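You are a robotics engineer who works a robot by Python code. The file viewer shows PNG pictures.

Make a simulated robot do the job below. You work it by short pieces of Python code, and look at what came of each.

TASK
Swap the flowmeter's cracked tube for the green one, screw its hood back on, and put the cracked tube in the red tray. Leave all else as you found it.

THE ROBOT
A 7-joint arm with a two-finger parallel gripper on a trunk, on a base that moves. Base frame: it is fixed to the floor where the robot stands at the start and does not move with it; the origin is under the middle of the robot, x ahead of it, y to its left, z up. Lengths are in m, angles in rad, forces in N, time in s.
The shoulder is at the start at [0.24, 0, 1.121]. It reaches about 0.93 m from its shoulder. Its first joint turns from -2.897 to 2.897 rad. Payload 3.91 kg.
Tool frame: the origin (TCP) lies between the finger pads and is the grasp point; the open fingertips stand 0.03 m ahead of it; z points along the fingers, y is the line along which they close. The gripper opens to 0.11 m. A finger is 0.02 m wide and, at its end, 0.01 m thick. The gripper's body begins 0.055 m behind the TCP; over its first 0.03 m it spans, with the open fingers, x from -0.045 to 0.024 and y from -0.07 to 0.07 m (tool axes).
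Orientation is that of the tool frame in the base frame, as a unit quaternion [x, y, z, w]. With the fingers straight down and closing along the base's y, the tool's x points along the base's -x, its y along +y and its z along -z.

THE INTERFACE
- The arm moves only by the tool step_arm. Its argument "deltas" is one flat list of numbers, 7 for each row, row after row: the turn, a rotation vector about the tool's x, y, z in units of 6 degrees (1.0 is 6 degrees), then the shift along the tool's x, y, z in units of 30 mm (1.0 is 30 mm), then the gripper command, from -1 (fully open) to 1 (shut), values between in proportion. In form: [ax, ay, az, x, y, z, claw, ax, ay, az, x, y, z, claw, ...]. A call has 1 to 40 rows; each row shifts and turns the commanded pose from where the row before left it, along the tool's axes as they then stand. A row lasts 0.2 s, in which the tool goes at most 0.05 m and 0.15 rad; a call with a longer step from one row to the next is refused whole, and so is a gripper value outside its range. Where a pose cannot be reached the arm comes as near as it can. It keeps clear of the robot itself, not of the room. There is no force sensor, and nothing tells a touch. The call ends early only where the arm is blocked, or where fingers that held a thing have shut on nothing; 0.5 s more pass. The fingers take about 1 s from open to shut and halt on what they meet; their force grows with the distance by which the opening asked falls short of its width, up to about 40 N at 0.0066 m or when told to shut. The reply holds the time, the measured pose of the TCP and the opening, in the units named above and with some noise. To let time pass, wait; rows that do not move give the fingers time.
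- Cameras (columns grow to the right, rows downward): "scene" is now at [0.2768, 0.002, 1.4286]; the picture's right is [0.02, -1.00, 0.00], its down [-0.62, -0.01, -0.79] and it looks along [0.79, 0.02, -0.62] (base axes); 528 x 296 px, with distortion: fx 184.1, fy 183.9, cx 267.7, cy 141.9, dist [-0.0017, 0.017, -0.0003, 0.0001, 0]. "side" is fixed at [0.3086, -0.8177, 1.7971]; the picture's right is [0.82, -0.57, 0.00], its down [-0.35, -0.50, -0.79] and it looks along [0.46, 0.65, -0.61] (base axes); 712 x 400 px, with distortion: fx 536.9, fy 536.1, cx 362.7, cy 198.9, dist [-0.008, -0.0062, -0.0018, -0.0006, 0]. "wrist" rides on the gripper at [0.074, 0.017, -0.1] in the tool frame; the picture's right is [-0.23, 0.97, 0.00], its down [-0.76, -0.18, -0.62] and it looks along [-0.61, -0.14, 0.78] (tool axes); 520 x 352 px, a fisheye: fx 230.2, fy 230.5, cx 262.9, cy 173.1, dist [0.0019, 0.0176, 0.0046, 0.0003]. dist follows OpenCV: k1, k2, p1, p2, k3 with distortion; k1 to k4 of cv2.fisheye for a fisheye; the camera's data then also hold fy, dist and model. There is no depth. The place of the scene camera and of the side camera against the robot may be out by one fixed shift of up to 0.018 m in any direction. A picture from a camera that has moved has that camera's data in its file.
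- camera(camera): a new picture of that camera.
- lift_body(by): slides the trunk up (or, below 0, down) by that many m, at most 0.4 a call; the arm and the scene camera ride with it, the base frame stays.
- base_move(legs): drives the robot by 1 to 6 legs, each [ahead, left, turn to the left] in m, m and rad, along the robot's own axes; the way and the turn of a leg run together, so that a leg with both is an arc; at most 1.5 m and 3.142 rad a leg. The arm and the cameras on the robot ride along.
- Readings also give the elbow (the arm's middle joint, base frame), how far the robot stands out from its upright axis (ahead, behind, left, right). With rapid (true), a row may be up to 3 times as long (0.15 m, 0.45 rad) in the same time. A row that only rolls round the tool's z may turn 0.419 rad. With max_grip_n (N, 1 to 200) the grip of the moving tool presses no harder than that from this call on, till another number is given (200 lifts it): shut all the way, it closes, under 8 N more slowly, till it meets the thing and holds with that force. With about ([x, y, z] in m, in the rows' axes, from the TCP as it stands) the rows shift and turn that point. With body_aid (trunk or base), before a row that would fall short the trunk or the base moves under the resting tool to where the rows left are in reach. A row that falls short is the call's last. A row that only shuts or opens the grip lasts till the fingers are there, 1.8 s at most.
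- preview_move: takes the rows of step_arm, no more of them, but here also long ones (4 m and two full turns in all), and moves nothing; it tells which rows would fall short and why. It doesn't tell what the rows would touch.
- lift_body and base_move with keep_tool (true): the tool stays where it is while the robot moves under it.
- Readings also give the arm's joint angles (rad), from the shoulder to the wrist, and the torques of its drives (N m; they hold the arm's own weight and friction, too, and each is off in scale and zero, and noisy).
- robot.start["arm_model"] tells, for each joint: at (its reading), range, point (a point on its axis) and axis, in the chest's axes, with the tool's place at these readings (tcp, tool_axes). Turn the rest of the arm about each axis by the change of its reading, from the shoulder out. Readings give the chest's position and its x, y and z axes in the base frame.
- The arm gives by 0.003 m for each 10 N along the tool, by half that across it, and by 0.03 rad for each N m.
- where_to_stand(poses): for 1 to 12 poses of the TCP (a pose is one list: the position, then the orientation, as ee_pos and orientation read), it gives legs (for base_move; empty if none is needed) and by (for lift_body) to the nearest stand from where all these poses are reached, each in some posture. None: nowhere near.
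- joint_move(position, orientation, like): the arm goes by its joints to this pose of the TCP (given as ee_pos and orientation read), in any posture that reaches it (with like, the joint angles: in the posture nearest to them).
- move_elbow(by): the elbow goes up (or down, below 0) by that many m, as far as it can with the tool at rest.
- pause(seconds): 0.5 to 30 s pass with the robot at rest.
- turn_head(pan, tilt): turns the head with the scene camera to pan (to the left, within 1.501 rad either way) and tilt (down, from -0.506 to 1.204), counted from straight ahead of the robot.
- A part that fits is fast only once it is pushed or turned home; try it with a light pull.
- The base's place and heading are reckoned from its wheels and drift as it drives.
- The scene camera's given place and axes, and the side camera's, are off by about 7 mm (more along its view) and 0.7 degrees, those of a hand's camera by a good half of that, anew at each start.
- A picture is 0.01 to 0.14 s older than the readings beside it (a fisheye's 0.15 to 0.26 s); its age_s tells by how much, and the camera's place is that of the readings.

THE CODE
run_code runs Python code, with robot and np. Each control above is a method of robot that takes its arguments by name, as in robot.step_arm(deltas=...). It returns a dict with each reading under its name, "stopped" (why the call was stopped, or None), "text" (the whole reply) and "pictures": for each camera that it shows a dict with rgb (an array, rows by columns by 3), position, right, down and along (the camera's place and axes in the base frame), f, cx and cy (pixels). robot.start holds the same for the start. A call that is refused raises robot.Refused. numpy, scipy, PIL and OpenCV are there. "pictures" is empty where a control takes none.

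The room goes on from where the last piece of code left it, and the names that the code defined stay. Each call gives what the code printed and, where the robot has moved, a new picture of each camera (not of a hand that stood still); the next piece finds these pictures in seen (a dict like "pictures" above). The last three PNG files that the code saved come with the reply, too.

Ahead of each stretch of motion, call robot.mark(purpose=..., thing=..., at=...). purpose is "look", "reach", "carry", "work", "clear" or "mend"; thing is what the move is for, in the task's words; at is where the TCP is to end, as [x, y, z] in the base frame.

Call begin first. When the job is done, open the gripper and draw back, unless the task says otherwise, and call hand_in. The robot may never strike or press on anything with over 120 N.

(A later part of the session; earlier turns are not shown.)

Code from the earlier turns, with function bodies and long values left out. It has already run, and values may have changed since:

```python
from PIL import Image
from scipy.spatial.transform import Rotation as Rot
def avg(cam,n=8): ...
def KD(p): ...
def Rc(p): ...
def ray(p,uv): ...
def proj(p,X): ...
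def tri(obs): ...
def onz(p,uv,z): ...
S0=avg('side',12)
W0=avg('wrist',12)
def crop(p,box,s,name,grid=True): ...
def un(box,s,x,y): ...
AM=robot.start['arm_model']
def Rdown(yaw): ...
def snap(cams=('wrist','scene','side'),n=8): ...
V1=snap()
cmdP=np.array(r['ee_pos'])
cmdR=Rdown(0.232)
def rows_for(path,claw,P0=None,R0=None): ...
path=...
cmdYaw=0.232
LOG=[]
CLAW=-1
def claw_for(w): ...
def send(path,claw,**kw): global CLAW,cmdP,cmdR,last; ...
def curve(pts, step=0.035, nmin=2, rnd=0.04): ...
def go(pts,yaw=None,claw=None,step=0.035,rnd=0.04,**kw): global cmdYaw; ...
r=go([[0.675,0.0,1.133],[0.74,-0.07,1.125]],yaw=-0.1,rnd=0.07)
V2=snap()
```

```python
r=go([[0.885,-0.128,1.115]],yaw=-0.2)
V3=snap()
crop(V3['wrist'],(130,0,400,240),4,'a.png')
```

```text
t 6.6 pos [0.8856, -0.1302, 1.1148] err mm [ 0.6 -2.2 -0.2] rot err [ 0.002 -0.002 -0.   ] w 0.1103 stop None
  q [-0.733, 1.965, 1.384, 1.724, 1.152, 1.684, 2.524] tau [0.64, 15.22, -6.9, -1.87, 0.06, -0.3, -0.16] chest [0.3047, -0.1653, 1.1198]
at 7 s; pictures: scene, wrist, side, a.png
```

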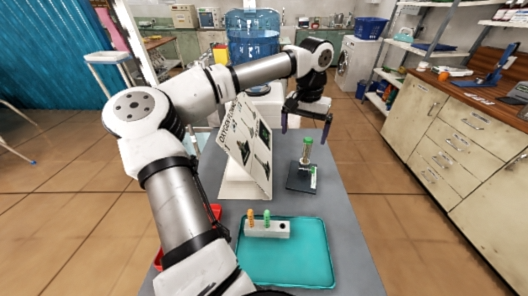

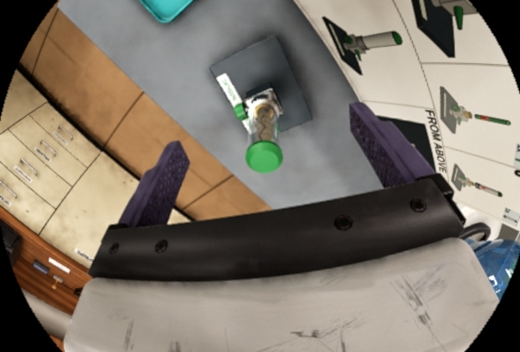

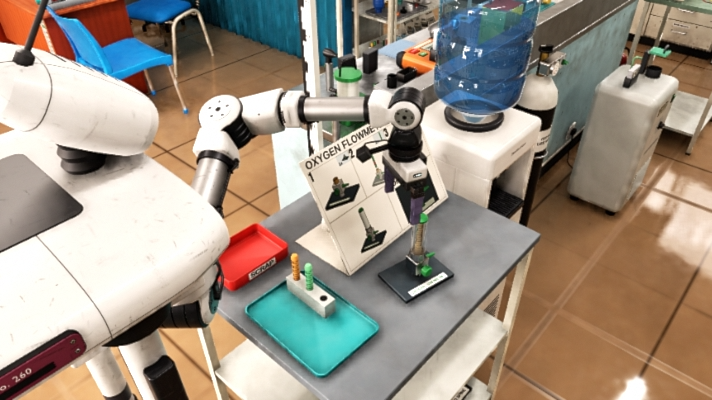

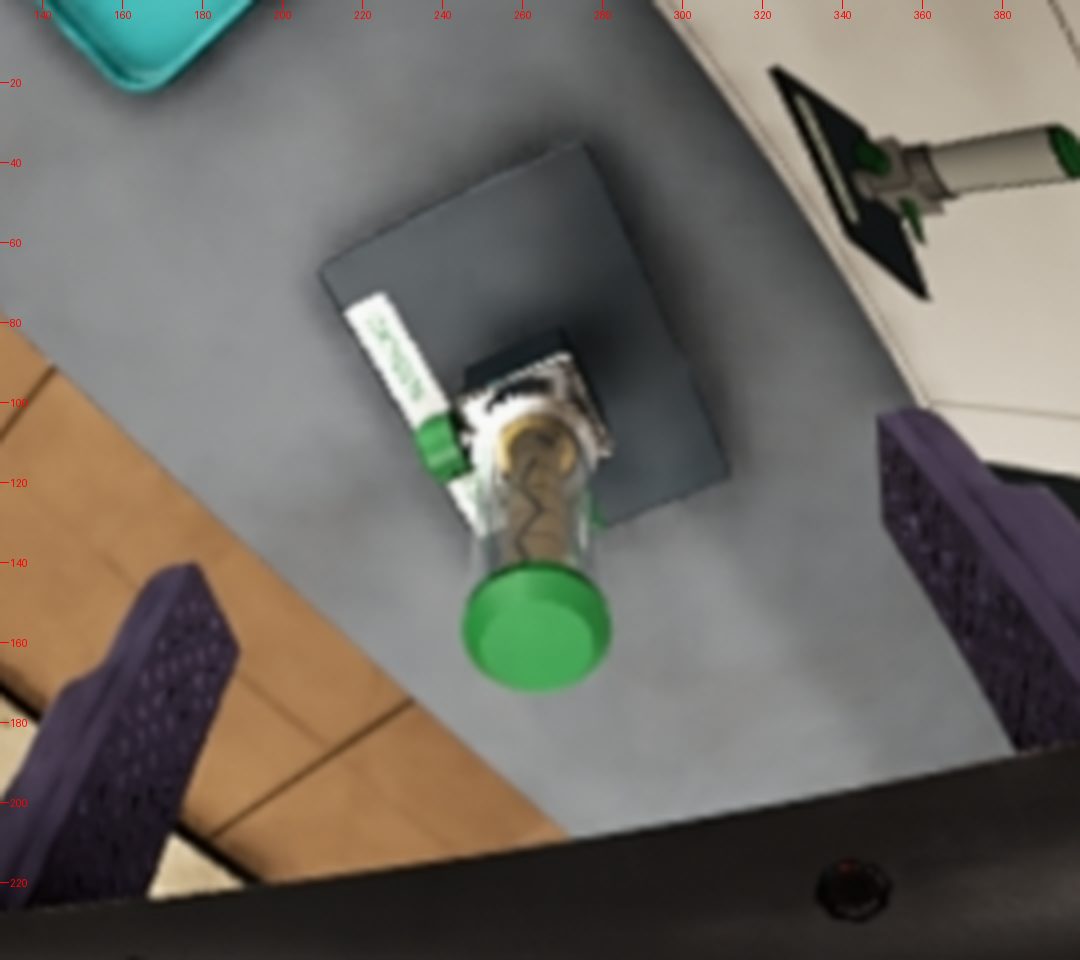

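```python
from scipy.optimize import least_squares
for p,rr in [(W0,robot.start),(V2['wrist'],LOG[0][2]),(V3['wrist'],LOG[1][2])]:
    Rt=Rot.from_quat(rr['orientation']); print(Rt.inv().apply(p['position']-rr['ee_pos']).round(4),(Rt.inv().as_matrix()@Rc(p)).T.round(4).tolist())
print(LOG[1][2]['pictures'].keys(), [ (k,v['position']) for k,v in LOG[1][2]['pictures'].items()],V3['wrist']['position'],seen['wrist']['position'])
Rtc=Rdown(0).inv()*Rot.from_matrix(Rc(W0)); ttc=np.array([0.074,0.017,-0.1005])
def toolcam(t=ttc,R=Rtc):
    p=dict(W0); M=R.as_matrix(); p['position']=np.array(t); p['right'],p['down'],p['along']=M.T; return p
tips=[[.01,-.055,.03],[-.01,-.055,.03],[.01,.055,.03],[-.01,.055,.03]]
print(proj(toolcam(),tips).round(1))
o3=(130,0)
print([un(o3,4,*x) for x in [(192,563),(240,650),(878,416),(883,520)]])
def sheet(items,name):
    ims=[crop(p,b,s,'/tmp/t.png') for p,b,s in items]
    W=sum(i.width for i in ims);H=max(i.height for i in ims);o=Image.new('RGB',(W,H));x=0
    for i in ims:o.paste(i,(x,0));x+=i.width
    o.save(name)
g=lambda p:(255*(p['rgb']/255.)**0.6).astype(np.uint8)
sheet([(g(V3['wrist']),(125,130,200,230),8),(g(V3['wrist']),(340,92,425,192),8)],'a.png')
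crop(V3['wrist'],(225,75,305,180),10,'b.png')
crop(V3['wrist'],(310,0,520,210),5,'c.png')
```

```text
[ 0.0745  0.0177 -0.1017] [[-0.2266, 0.974, 0.0], [-0.762, -0.1772, -0.6228], [-0.6067, -0.1412, 0.7823]]
[ 0.0741  0.0177 -0.1016] [[-0.2289, 0.9734, -0.001], [-0.7608, -0.1796, -0.6237], [-0.6073, -0.142, 0.7816]]
[ 0.0731  0.0193 -0.1001] [[-0.2294, 0.9734, 0.0013], [-0.7625, -0.1789, -0.6216], [-0.6049, -0.1437, 0.7833]]
dict_keys([]) [] [ 0.8176 -0.0969  1.2148] [ 0.8176 -0.0969  1.2148]
[[182.1 144.3]
 [193.1 166.9]
 [344.6 110.8]
 [345.8 137.5]]
[(177.5, 140.25), (189.5, 162.0), (349.0, 103.5), (350.25, 129.5)]
at 7 s; pictures: a.png, b.png, c.png
```

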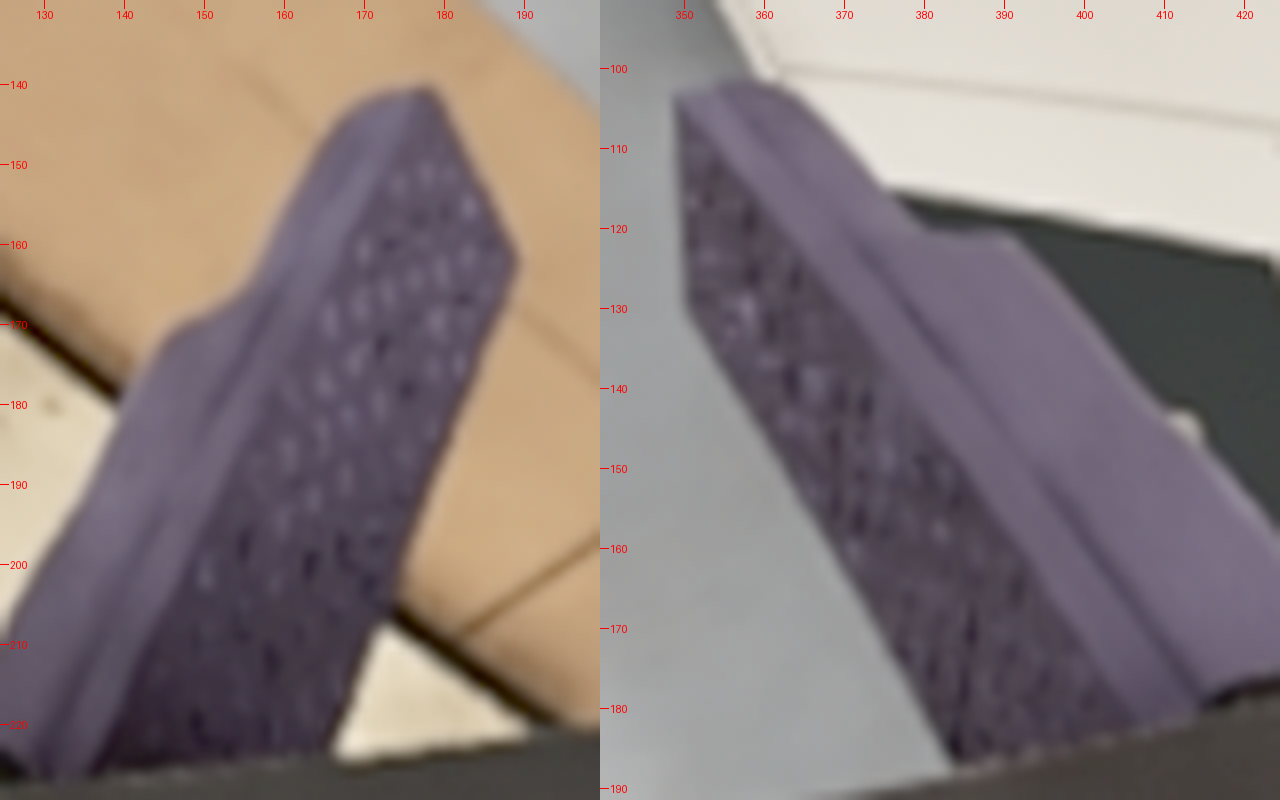

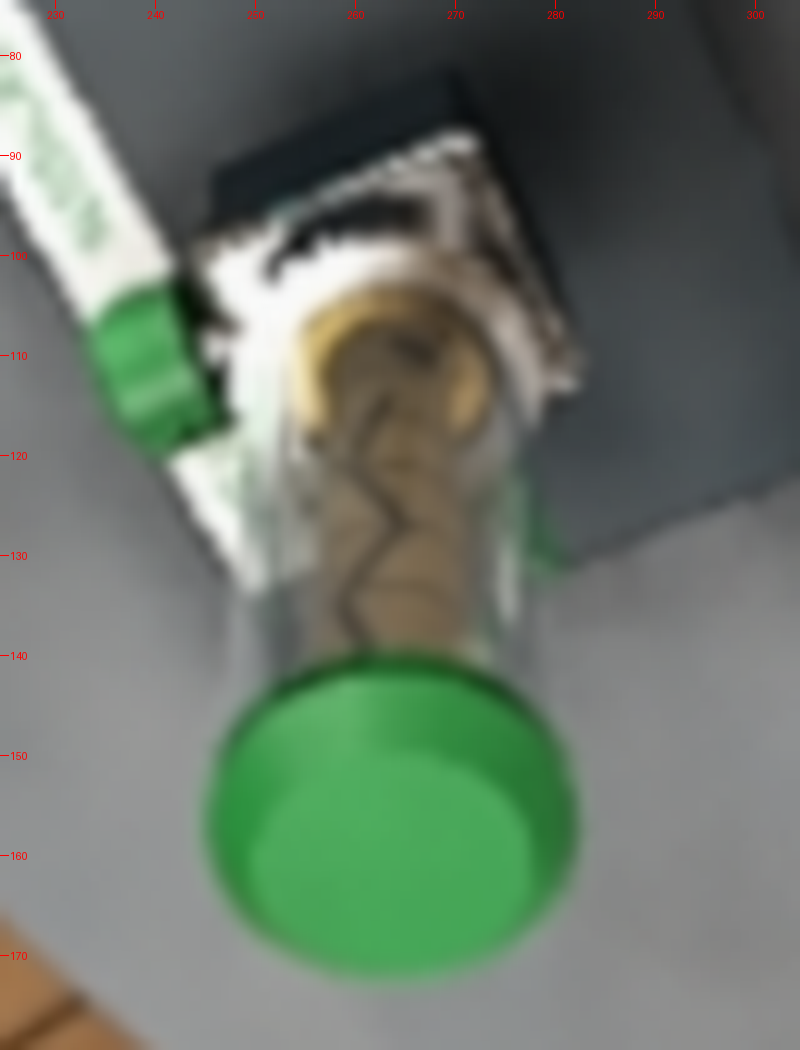

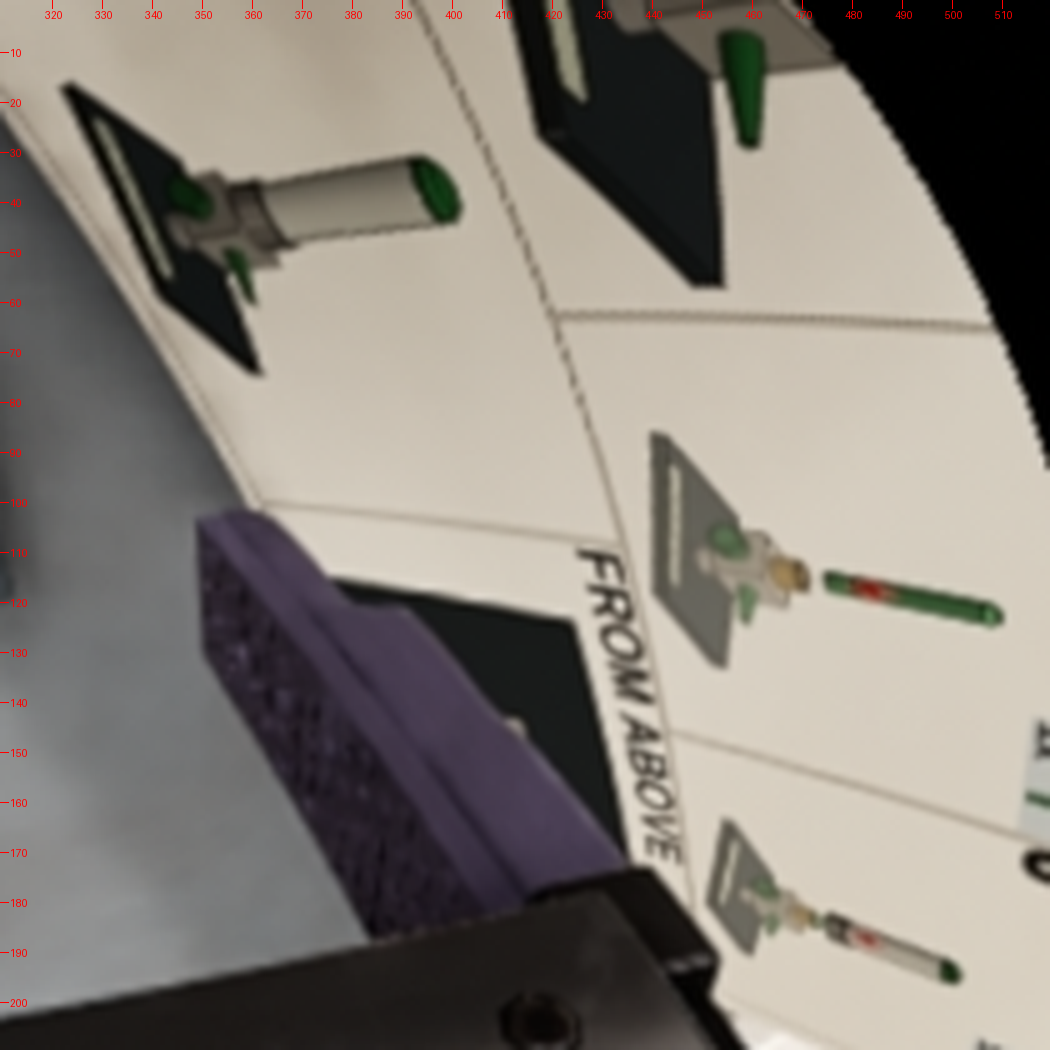

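```python
ttc=np.array([0.074,0.0173,-0.1003])
def toolpose(p):
    R=Rot.from_matrix(Rc(p))*Rtc.inv(); return p['position']-R.apply(ttc),R
for v,l in zip((V2,V3),LOG): 
    t,R=toolpose(v['wrist']); print(((t-l[0])*1000).round(1),(R*l[1].inv()).as_rotvec().round(4))
print(toolpose(V1['wrist'])[0],toolpose(W0)[0])
def corr(p,x):  # x: dt (camera axes), drot (camera axes)
    q=dict(p);M=Rc(p);q['position']=p['position']+M@x[:3];M=M@Rot.from_rotvec(x[3:6]).as_matrix();q['right'],q['down'],q['along']=M.T;return q
OBS=[]
def add(kind,p,o,s,d,sig=0.6):
    for k,v in d.items(): OBS.append((kind,p,k,np.array(un(o,s,*v)),sig))
add('w',V1['wrist'],(30,0),4,dict(Pnr=(279,648),Pnl=(430,637),gtop=(237,416),otop=(328,376),card=(466,536),cardb=(833,427),Rnr=(221,364),Rnl=(449,256),Rfl=(476,332)))
add('w',V2['wrist'],(100,0),4,dict(Pnr=(464,583),Pnl=(687,511),Pfl=(776,752),gtop=(595,116),otop=(751,33),hole=(491,175),card=(738,363),cardb=(1149,153),Rnr=(416,173),Rfr=(470,245),Rfl=(807,53)))
add('w',V3['wrist'],(130,0),4,dict(Pnr=(319,271),Pnl=(581,142),Pfl=(731,474)))
add('w',V3['wrist'],(225,75),10,dict(htop=(390,864)))
add('s',S0,(370,195),9,dict(Pnl=(72,715),Pnr=(328,958),Pfr=(757,712),htop=(455,193)))
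add('s',S0,(240,240),7,dict(gtop=(477,177),otop=(382,107),hole=(585,407),Rnr=(595,461),Rfr=(668,411),Rnl=(321,261),card=(767,252),cardb=(385,10)))
add('c',V1['scene'],(200,110),6,dict(htop=(649,173),Pnl=(514,466),Pnr=(697,498),Pfl=(549,303),Pfr=(702,325),gtop=(402,609),otop=(301,604),hole=(495,695),Rnr=(540,731),Rfr=(538,666),Rnl=(263,720),card=(430,540),cardb=(104,533)))
TIP=[(tips[0],un((125,130),8,430,87)),(tips[1],un((125,130),8,520,262)),(tips[2],un((340,92),8,673-600,95)),(tips[3],un((340,92),8,688-600,312))]
def BA(usetips=True,extra=None,nextra=0,e0=()):
    names=sorted({o[2] for o in OBS}); 
    X0=[tri([(o[1],o[3]) for o in OBS if o[2]==n])[0] for n in names]
    def f(x):
        C={'w':x[:6],'s':x[6:12],'c':x[12:18]};X=dict(zip(names,x[20:20+3*len(names)].reshape(-1,3)));r=[]
        for kind,p,k,uv,sig in OBS: r+=list((proj(corr(p,C[kind]),X[k])[0]-uv)/sig)
        if usetips:
            for T,uv in TIP: r+=list((proj(corr(toolcam(ttc),C['w']),np.array(T)+[0,np.sign(T[1])*x[18],x[19]])[0]-uv)/0.6)
        r+=list(x[:3]/[.004,.004,.006])+list(x[3:6]/.007)+list(x[6:9]/.015)+list(x[9:12]/.014)+list(x[12:15]/.015)+list(x[15:18]/.012)+[x[18]/.001,x[19]/.002]
        for a,b in [('Pnr','Pnl'),('Pfl','Pnl'),('Pfr','Pnl'),('gtop','otop'),('Rnr','hole'),('Rfr','hole'),('Rnl','hole'),('Rfl','hole')]: r.append((X[a][2]-X[b][2])/.0003)
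        if extra: r+=list(extra(C,X,x[20+3*len(names):]))
        return np.array(r)
    s=least_squares(f,np.r_[np.zeros(20),np.ravel(X0),e0],x_scale=.001,loss='soft_l1')
    sd=np.sqrt(np.diag(np.linalg.inv(s.jac.T@s.jac)));x=s.x
    print('rms',np.sqrt(np.mean(s.fun**2)).round(2),'max',abs(s.fun).max().round(1));print('w',x[:6].round(4),sd[:6].round(4));print('s',x[6:12].round(4),'c',x[12:18].round(4),'tip',x[18:20].round(4))
    X=dict(zip(names,x[20:20+3*len(names)].reshape(-1,3)))
    for i,n in enumerate(names): print(n,X[n].round(4),sd[20+3*i:23+3*i].round(4))
    if len(e0): print('extra',x[-len(e0):].round(4),sd[-len(e0):].round(4))
    return {'w':x[:6],'s':x[6:12],'c':x[12:18]},X,s
CAL,X,s=BA(False);CAL,X,s=BA(True)
```

```text
[ 0.5 -2.3  0.6] [ 0.0046 -0.0015  0.0036]
[ 1.6 -0.7 -0.5] [ 0.0012 -0.0003 -0.0033]
[0.67314172 0.17709028 1.13368759] [0.5754 0.2486 1.1336]
rms 0.45 max 2.0
w [ 0.0079  0.0011  0.0025 -0.0055 -0.0017  0.0057] [0.0041 0.0038 0.0056 0.0057 0.0043 0.0044]
s [-0.0064  0.0035 -0.0201  0.0027 -0.0014  0.0054] c [-0.0059  0.0135 -0.0105 -0.0031 -0.0004  0.0088] tip [-0. -0.]
Pfl [ 1.0043 -0.0836  0.8674] [0.0053 0.0045 0.0064]
Pfr [ 1.0069 -0.1922  0.8674] [0.0056 0.0047 0.0064]
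Pnl [ 0.855  -0.0856  0.8674] [0.0047 0.0039 0.0064]
Pnr [ 0.8564 -0.1943  0.8674] [0.0045 0.0038 0.0064]
Rfl [0.6843 0.0089 0.9038] [0.0043 0.0037 0.0062]
Rfr [ 0.7103 -0.1191  0.9038] [0.0044 0.0036 0.0062]
Rnl [0.6524 0.003  0.9038] [0.0041 0.0036 0.0062]
Rnr [ 0.6792 -0.1256  0.9038] [0.0041 0.0035 0.0062]
card [ 0.7975 -0.0455  0.8625] [0.0048 0.004  0.0065]
cardb [0.7512 0.1427 0.8641] [0.0049 0.0042 0.0068]
gtop [ 0.6815 -0.0584  0.9751] [0.0042 0.0036 0.006 ]
hole [ 0.69   -0.1025  0.9038] [0.0043 0.0036 0.0061]
htop [ 0.9301 -0.1395  1.0504] [0.0049 0.0041 0.0061]
otop [ 0.673  -0.0138  0.9751] [0.0042 0.0036 0.006 ]
rms 0.56 max 2.2
w [ 0.0005  0.0028  0.0038 -0.0037 -0.0065  0.0116] [0.0007 0.0015 0.0036 0.0052 0.0041 0.0026]
s [-0.007   0.0076 -0.0208  0.0022  0.0023  0.0099] c [ 0.0001  0.0149 -0.0108 -0.0039  0.0034  0.013 ] tip [0.0017 0.0001]
Pfl [ 1.0018 -0.0929  0.8684] [0.0029 0.0017 0.0043]
Pfr [ 1.0036 -0.201   0.8683] [0.0032 0.0023 0.0043]
Pnl [ 0.8533 -0.0938  0.8683] [0.0022 0.0013 0.0043]
Pnr [ 0.8538 -0.2021  0.8684] [0.002  0.0014 0.0043]
Rfl [0.6839 0.0012 0.9048] [0.0021 0.0011 0.0041]
Rfr [ 0.7088 -0.1266  0.9047] [0.002  0.0011 0.0042]
Rnl [ 0.6524 -0.0044  0.9048] [0.002  0.0012 0.0041]
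Rnr [ 0.6779 -0.1329  0.9048] [0.0019 0.0012 0.0042]
card [ 0.7962 -0.0538  0.8636] [0.0024 0.0013 0.0045]
cardb [0.7515 0.1341 0.865 ] [0.0025 0.0014 0.0046]
gtop [ 0.6808 -0.0659  0.9758] [0.0018 0.0009 0.004 ]
hole [ 0.6887 -0.11    0.9048] [0.0019 0.0011 0.0041]
htop [ 0.9283 -0.1479  1.0502] [0.0023 0.0012 0.0043]
otop [ 0.6726 -0.0215  0.9758] [0.0018 0.001  0.004 ]
at 7 s; pictures: none, as the robot has not moved
```

```python
r=go([[0.9283,-0.1472,1.105],[0.9283,-0.1472,1.080]],yaw=-0.5,claw=claw_for(0.065),step=0.02,rnd=0.02)
V4=snap()
t,R=toolpose(V4['wrist']);print(t,(R*cmdR.inv()).as_rotvec())
crop(g(V4['wrist']),(180,70,370,220),6,'a.png')
crop(V4['side'],(370,130,470,300),6,'b.png')
```

```text
t 8.0 pos [0.9278, -0.1492, 1.0802] err mm [-0.5 -2.   0.2] rot err [ 0.003 -0.003  0.003] w 0.0647 stop None
  q [-0.6, 1.887, 1.45, 1.606, 1.253, 1.677, 2.829] tau [0.76, 15.92, -6.63, -1.18, 0.04, -0.34, -0.12] chest [0.3047, -0.1654, 1.1198]
[ 0.92928377 -0.15031803  1.08131877] [ 0.00196243 -0.0020742   0.00254905]
at 8 s; pictures: scene, wrist, side, a.png, b.png
```

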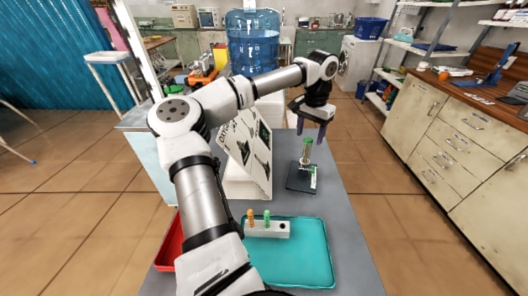

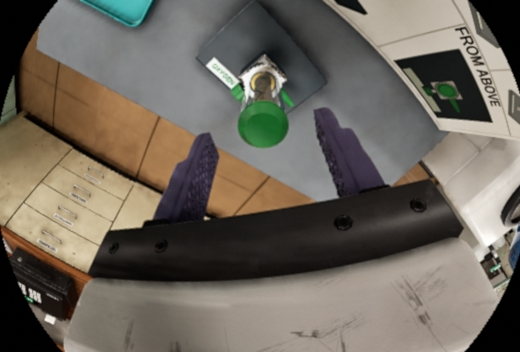

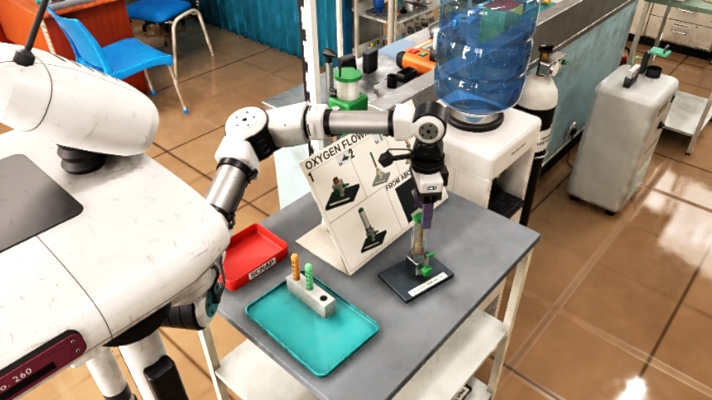

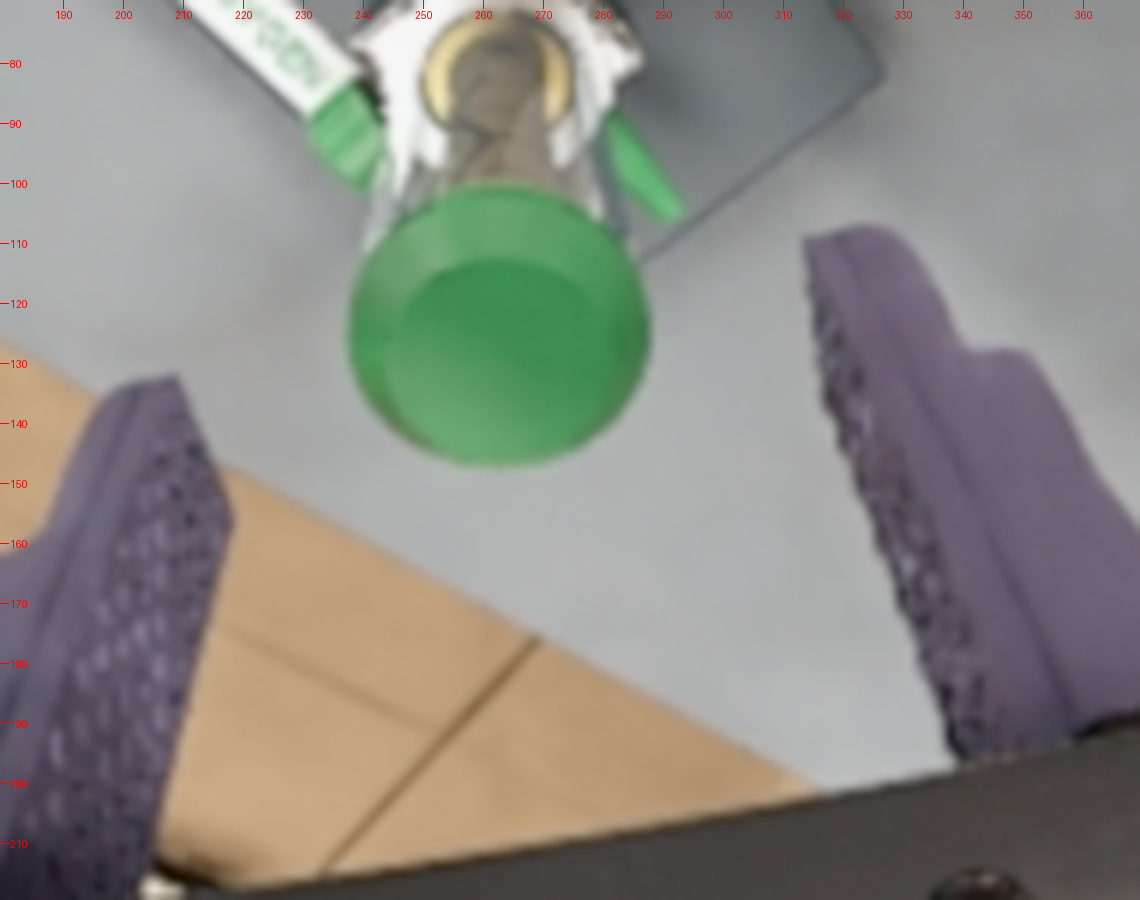

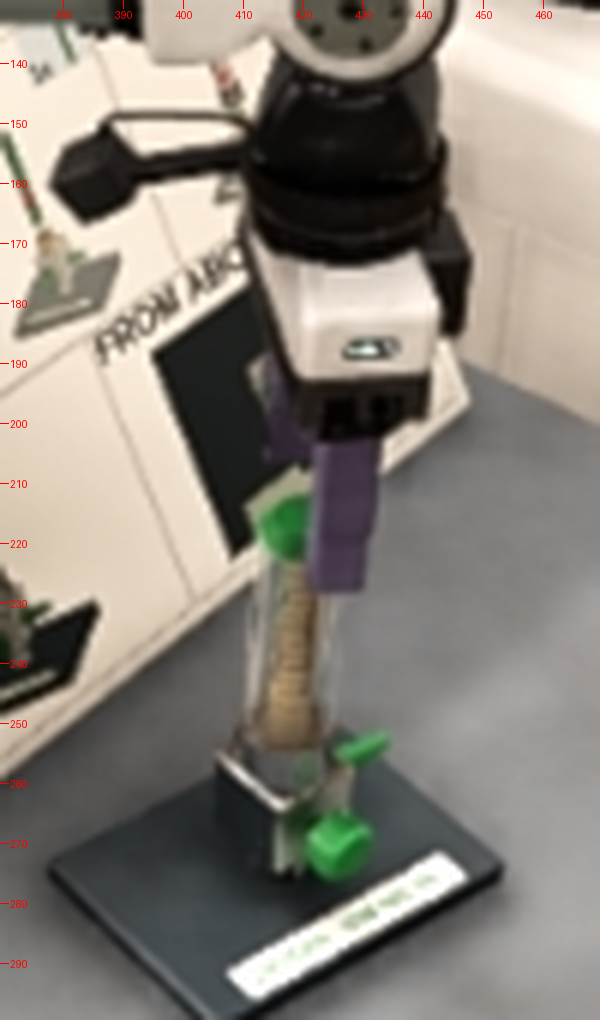

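```python
OFF=np.array([0.0005,-0.002,0.0])
def fuse(V,l,usecmd=True):
    p=V['wrist']; t,R=toolpose(p); rr=l[2]
    ts=[t,np.array(rr['ee_pos'])]+([l[0]+OFF] if usecmd else []); Rs=[R,Rot.from_quat(rr['orientation'])]
    t=np.mean(ts,0);R=Rot.from_quat([x.as_quat() for x in Rs]).mean()
    V['t'],V['R']=t,R; V['raw']=toolpose(p)
    p['position']=t+R.apply(ttc); p['right'],p['down'],p['along']=(R*Rtc).as_matrix().T
for v,l in zip((V2,V3,V4),LOG): fuse(v,l)
crop(g(V4['wrist']),(185,0,340,125),7,'a.png')
sheet([(V4['side'],(405,195,445,235),10),(V3['side'],(395,190,435,240),10),(V2['side'],(320,200,360,245),10)],'b.png')
sheet([(V4['scene'],(280,110,335,170),10),(V3['scene'],(275,105,340,170),10)],'c.png')
for v,w in ((V2,.1103),(V3,.1103),(V4,.0647)):
    T=v['t']+v['R'].apply([[.01,-w/2-.01,.03],[-.01,-w/2-.01,.03]]); print(proj(corr(S0,CAL['s']),T).round(1).tolist())
print(proj(corr(V4['wrist'],CAL['w']),[X['htop'],X['Pfl'],X['Pnr']]),un((180,70),6,502,360))
```

```text
[[340.1, 233.2], [348.8, 229.9]]
[[410.7, 225.3], [419.2, 222.8]]
[[420.2, 228.8], [429.3, 228.0]]
[[264.52885995 131.55864812]
 [327.23464419  82.42212739]
 [195.63438809  57.96016099]] (263.1666666666667, 129.5)
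at 8 s; pictures: b.png, t.png, c.png
```

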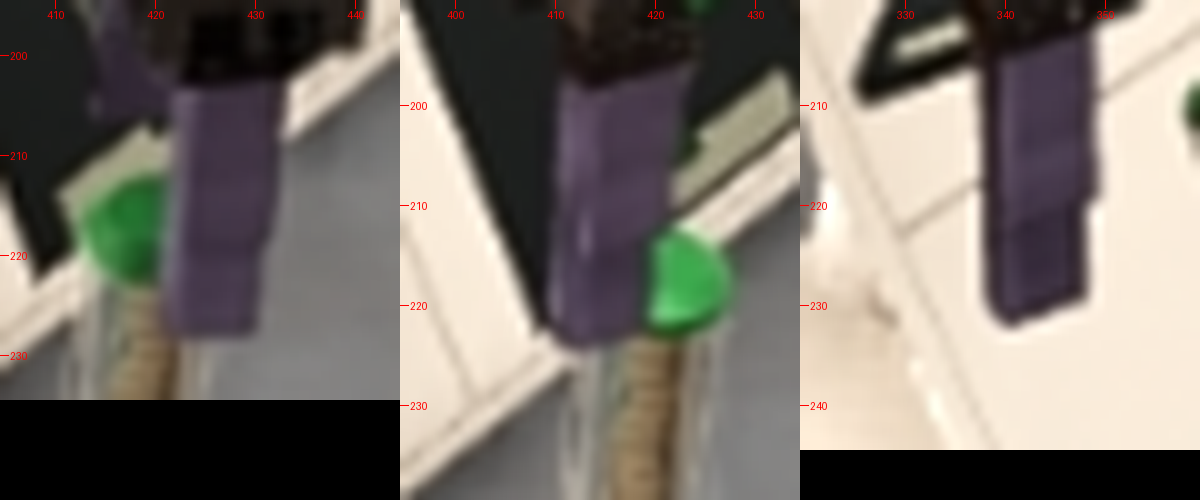

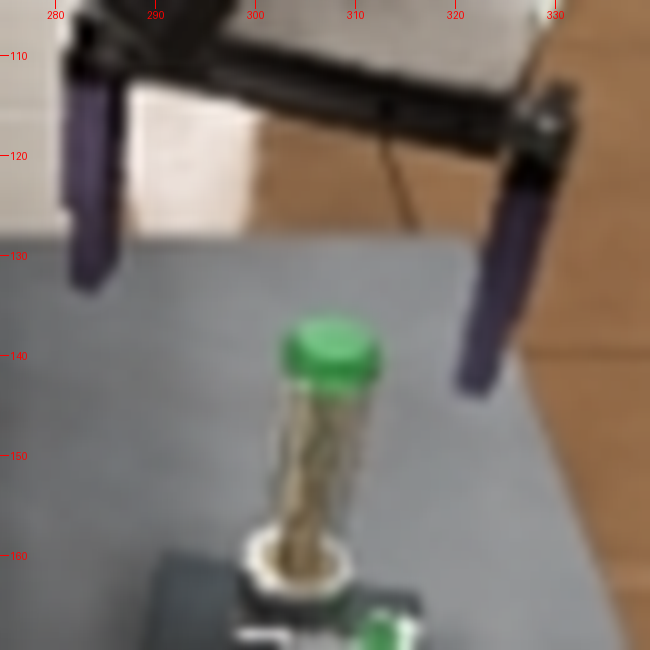

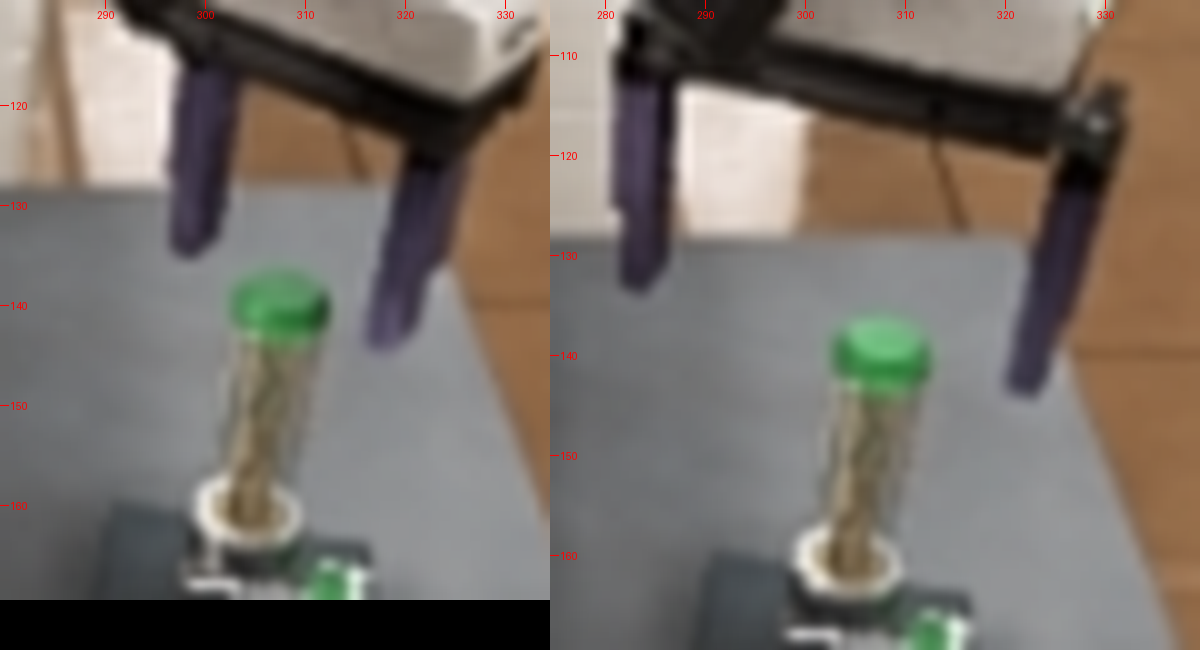

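```python
def sheet(items,name):
    import io
    ims=[]
    for p,b,s in items:
        buf=io.BytesIO();buf.name='x.bmp';ims.append(crop(p,b,s,buf))
    W=sum(i.width for i in ims);H=max(i.height for i in ims);o=Image.new('RGB',(W,H));x=0
    for i in ims:o.paste(i,(x,0));x+=i.width
    o.save(name)
add('w',V4['wrist'],(180,70),6,dict(htop=(502,360),Pfl=(887,74),brass=(498,82)))
add('w',V3['wrist'],(225,75),10,dict(brass=(396,380)))
TIP+=[([.01,-.0324,.03],un((180,70),6,179,374)),([-.01,-.0324,.03],un((180,70),6,235,517)),([.01,.0324,.03],un((180,70),6,803,238))]
STIP=[(V4,.0647,un((405,195),10,210,337)),(V2,.1103,un((320,200),10,1047-800,315))]
def extra(C,X,e):
    r=[]
    for v,w,uv in STIP: r+=list((proj(corr(S0,C['s']),v['t']+v['R'].apply([0,-w/2-.009+e[0],.03]))[0]-uv)/.4)
    r+=[e[0]/.002]+list((X['brass']-X['htop'])[:2]/.0003)
    return r
CAL,X,s=BA(True,extra,e0=[0.])
print((X['Pfl']+X['Pnr'])/2,V4['t'],V4['R'].inv().apply(X['htop']-V4['t']))
crop(g(V4['wrist']),(185,0,340,125),7,'a.png')
```

```text
rms 0.62 max 2.0
w [ 0.0006  0.0031  0.0044 -0.0026 -0.0076  0.012 ] [0.0006 0.0012 0.0017 0.0043 0.0033 0.0021]
s [-0.0073  0.0064 -0.0157  0.0006  0.0017  0.0062] c [ 0.0001  0.0153 -0.0102 -0.0041  0.0032  0.0114] tip [ 0.0014 -0.0001]
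Pfl [ 1.0009 -0.0931  0.8688] [0.0016 0.0012 0.0024]
Pfr [ 1.0028 -0.2003  0.8689] [0.0025 0.0019 0.0024]
Pnl [ 0.8525 -0.0943  0.8689] [0.0014 0.0011 0.0024]
Pnr [ 0.8534 -0.2024  0.8689] [0.0013 0.001  0.0024]
Rfl [6.839e-01 8.000e-04 9.045e-01] [0.0013 0.001  0.0021]
Rfr [ 0.7088 -0.1268  0.9044] [0.0013 0.0009 0.0021]
Rnl [ 0.6524 -0.0048  0.9044] [0.0013 0.0011 0.0021]
Rnr [ 0.6779 -0.1331  0.9045] [0.0012 0.001  0.0021]
brass [ 0.9264 -0.1474  0.9495] [0.0009 0.0008 0.0037]
card [ 0.7959 -0.0541  0.8635] [0.0016 0.0011 0.0027]
cardb [0.7515 0.1338 0.8641] [0.0017 0.0013 0.003 ]
gtop [ 0.6808 -0.0662  0.9753] [0.001  0.0007 0.002 ]
hole [ 0.6887 -0.1102  0.9044] [0.0012 0.0009 0.0021]
htop [ 0.9264 -0.1475  1.0513] [0.0009 0.0007 0.0021]
otop [ 0.6727 -0.0218  0.9753] [0.001  0.0008 0.002 ]
extra [0.0001] [0.0017]
[ 0.92713915 -0.14772392  0.8688728 ] [ 0.92862792 -0.14957268  1.08050626] [0.00295261 0.00065606 0.0292043 ]
at 8 s; pictures: a.png
```

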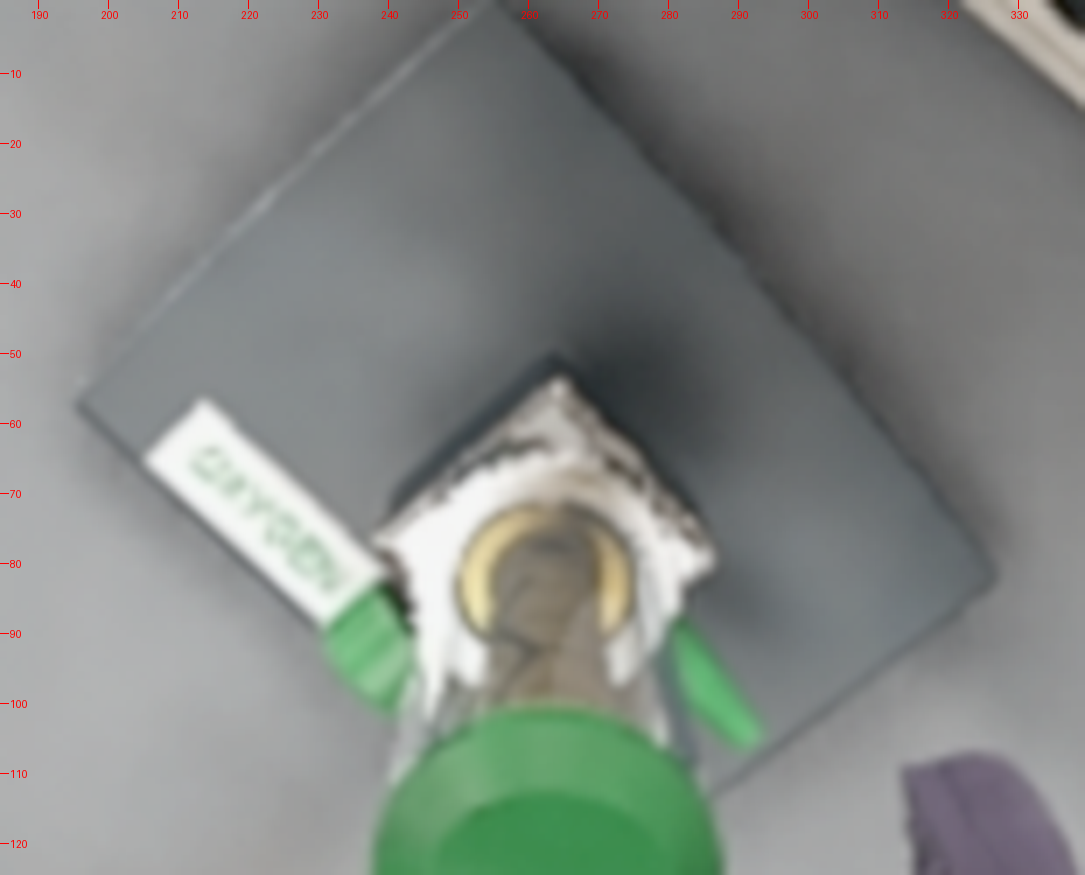

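```python
cmdP=cmdP+np.array([0.0006,-0.0021,0.0001]); OFF=np.zeros(3)
AX=np.array([0.9266,-0.1476])
robot.mark(purpose="reach",thing="flowmeter's hood",at=[*AX,1.035])
Pp,f=curve([cmdP,[*AX,1.035]],0.02)
r=send([(p,cmdR) for p in Pp]+[(Pp[-1],cmdR)],[claw_for(0.05)]*len(Pp)+[1],max_grip_n=30)
V5=snap();fuse(V5,LOG[-1]);print(V5['raw'][0],V5['t'])
sheet([(g(V5['wrist']),(180,0,350,220),4),(V5['side'],(370,170,470,310),6)],'a.png')
```

```text
t 10.5 pos [0.9273, -0.1466, 1.0348] err mm [ 0.7  1.  -0.2] rot err [-0.003 -0.003 -0.004] w 0.0327 stop None
  q [-0.623, 1.826, 1.497, 1.67, 1.311, 1.611, 2.815] tau [1.13, 16.32, -7.22, -1.17, 0.0, -0.29, -0.11] chest [0.3048, -0.1653, 1.1197]
[ 0.92673498 -0.145808    1.03564246] [ 0.92687833 -0.14666933  1.03514749]
at 11 s; pictures: scene, wrist, side, a.png
```

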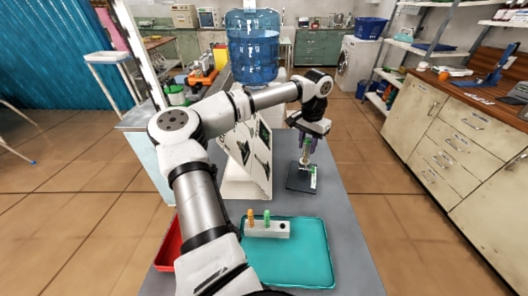

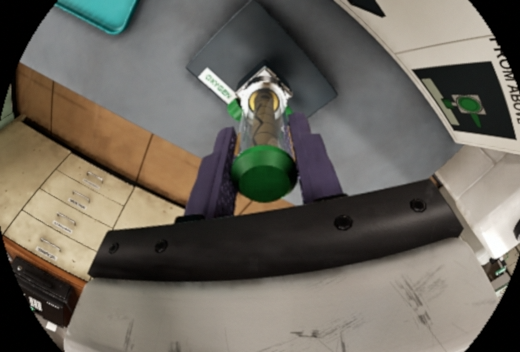

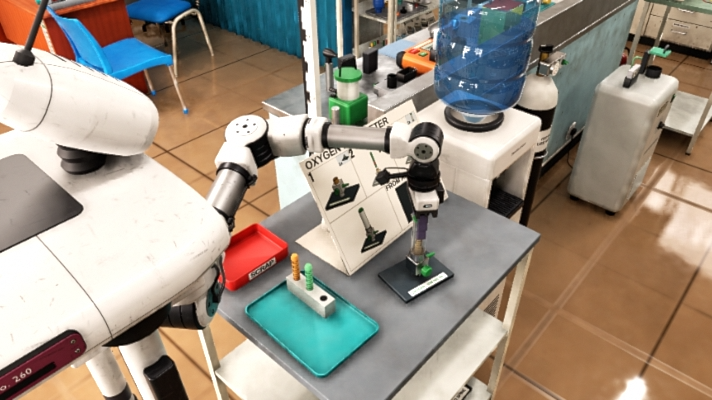

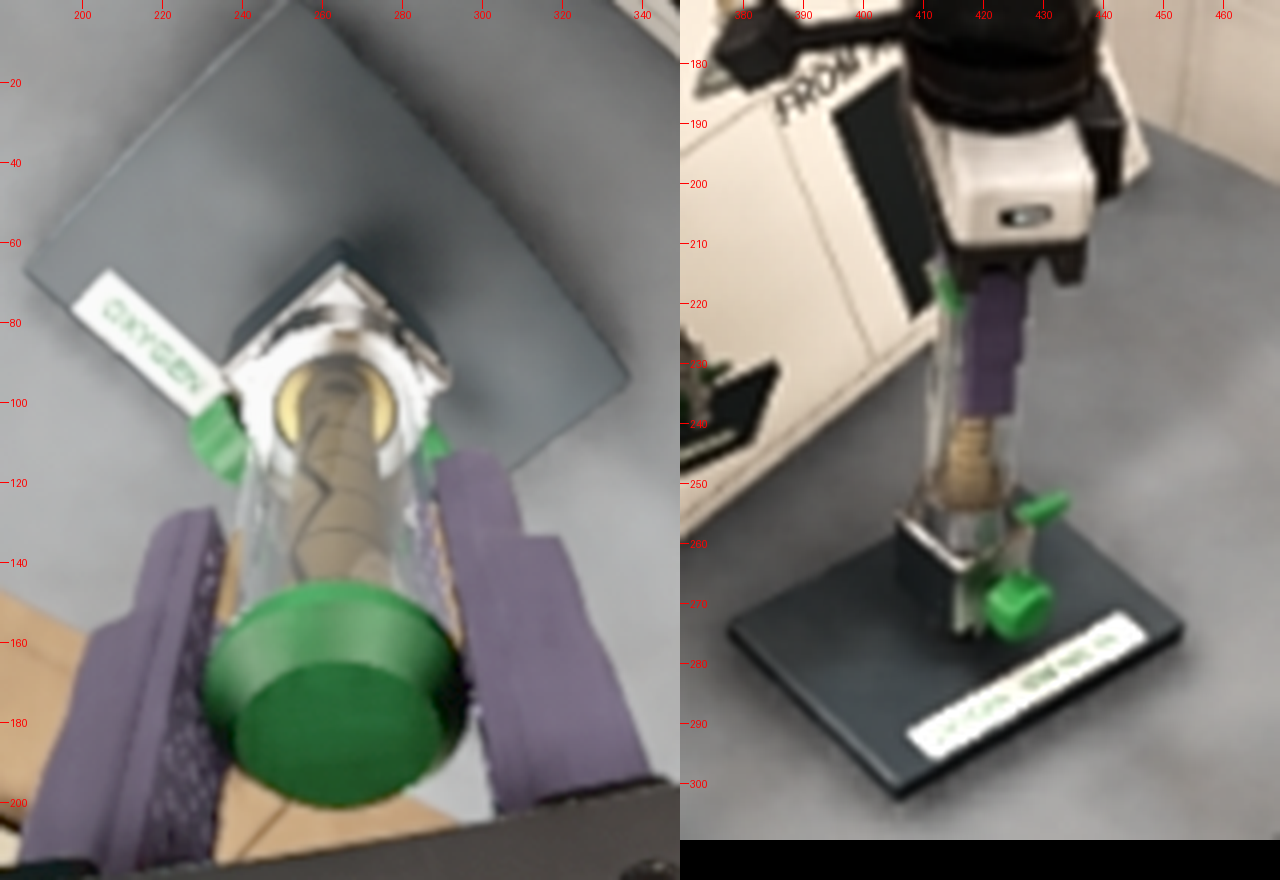

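```python
def roll(dyaw,dz=0,claw=None,step=0.14,dxy=(0,0),**kw):
    global cmdYaw
    claw=CLAW if claw is None else claw
    n=int(np.ceil(abs(dyaw)/step-1e-9))
    path=[(cmdP+np.array([*dxy,dz])*(i+1)/n,Rdown(cmdYaw+dyaw*(i+1)/n)) for i in range(n)]
    r=send(path,claw,**kw); cmdYaw+=dyaw; return r
def look(n=6,usecmd=True):
    V=snap(n=n);fuse(V,LOG[-1],usecmd);print('cam tcp',V['raw'][0].round(4),'rot',(V['raw'][1]*cmdR.inv()).as_rotvec().round(3),'yaw',round(cmdYaw,3));return V
robot.mark(purpose="work",thing="unscrew the flowmeter's hood",at=[*AX,1.038])
r=roll(0.4,0.0002)
V6=look()
sheet([(g(V6['wrist']),(180,0,350,220),4),(V6['side'],(370,170,470,310),6)],'a.png')
```

```text
t 11.5 pos [0.9272, -0.147, 1.0349] err mm [ 0.6  0.6 -0.3] rot err [-0.002 -0.002 -0.004] w 0.0327 stop None
  q [-0.623, 1.866, 1.534, 1.669, 1.274, 1.573, 2.424] tau [0.58, 16.95, -6.72, -2.41, 0.55, -0.61, -0.2] chest [0.3045, -0.1654, 1.1199]
cam tcp [ 0.9264 -0.1474  1.0352] rot [-0.003 -0.005 -0.002] yaw -0.1
at 12 s; pictures: scene, wrist, side, a.png
```

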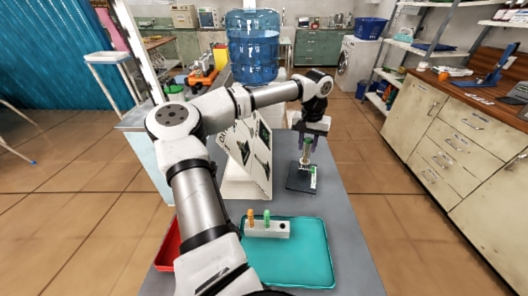

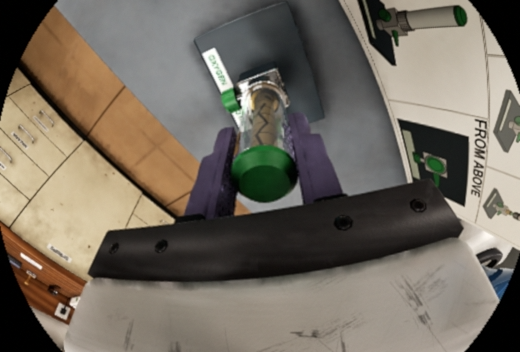

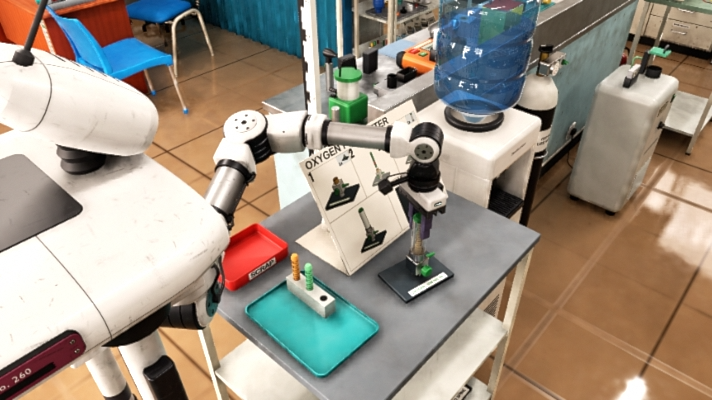

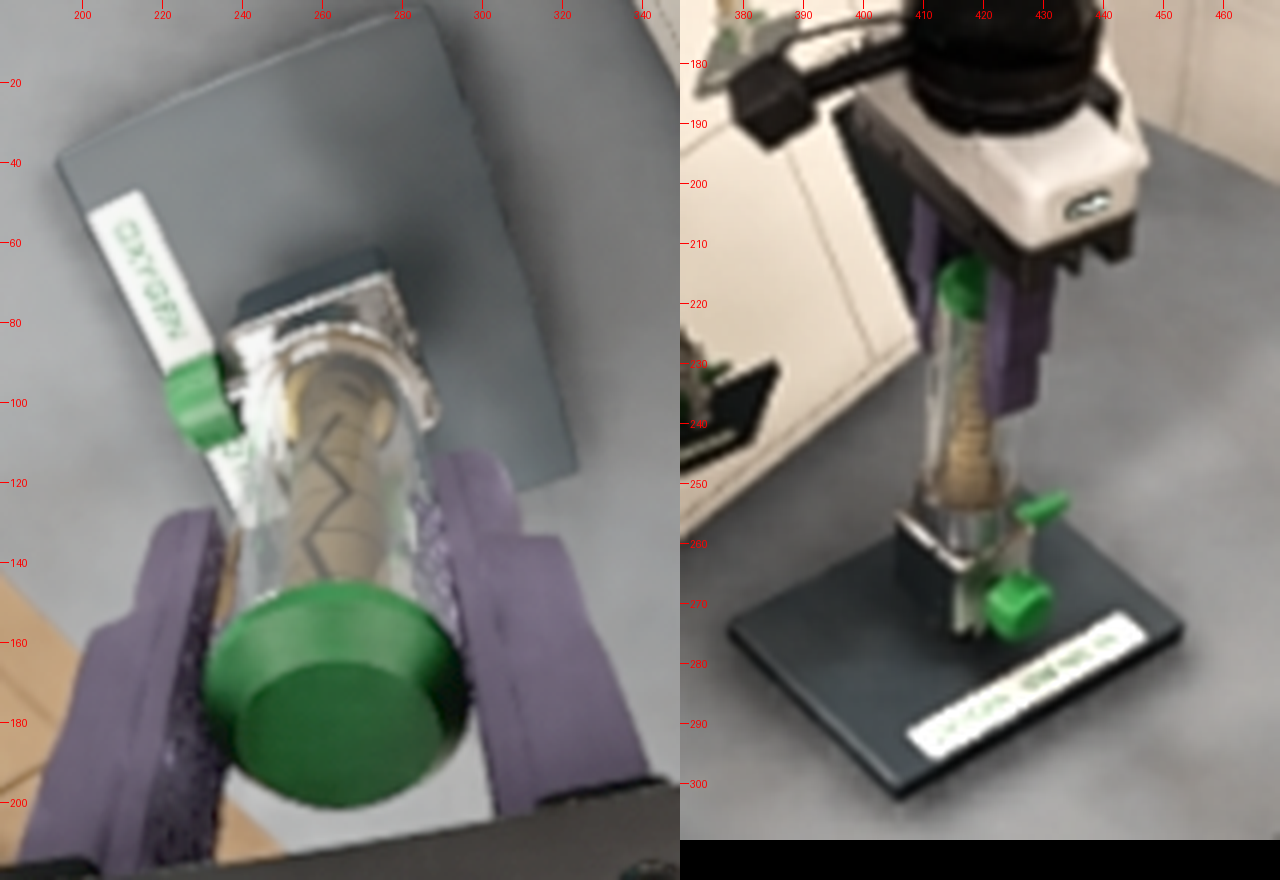

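```python
try: r=roll(1.8,0.0009,step=0.3)
except robot.Refused as e:
    print(e); r=roll(1.8,0.0009)
V7=look()
def fk(rr):
    q=np.array(rr['joint angles']);Ax=np.array(rr['chest axes']).T;c=np.array(rr['chest position'])
    R=np.eye(3);t=np.zeros(3);pts=[];axs=[]
    for i in range(7):
        p=np.array(AM['point'][i]);a=np.array(AM['axis'][i]);a/=np.linalg.norm(a)
        pts.append(c+Ax@(R@p+t));axs.append(Ax@R@a)
        Ri=Rot.from_rotvec(a*(q[i]-AM['at'][i])).as_matrix();t=t+R@(p-Ri@p);R=R@Ri
    return np.array(pts),np.array(axs),c+Ax@(R@np.array(AM['tcp'])+t),Ax@R@np.array(AM['tool_axes']).T
for l in LOG: print(((fk(l[2])[2]-l[0])*1000).round(1))
sheet([(g(V7['wrist']),(180,0,350,220),4),(V7['side'],(370,170,470,310),6)],'a.png')
```

```text
t 13.1 pos [0.9271, -0.1486, 1.0355] err mm [ 0.5 -1.  -0.6] rot err [ 0.003 -0.003 -0.002] w 0.0327 stop None
  q [-0.618, 1.92, 1.583, 1.663, 1.227, 1.529, 0.637] tau [-1.55, 17.25, -6.52, -1.92, 0.18, 0.65, -0.18] chest [0.3052, -0.1656, 1.1202]
cam tcp [ 0.9267 -0.1467  1.0352] rot [ 0.003 -0.    -0.002] yaw 1.7
[ 0.4 -2.1 -1. ]
[-0.2 -0.7 -1.6]
[-0.3 -1.2 -0.8]
[-1.3  1.8 -1.2]
[-1.6  0.9 -1.5]
[-0.1  0.5 -1.8]
at 13 s; pictures: scene, wrist, side, a.png
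```

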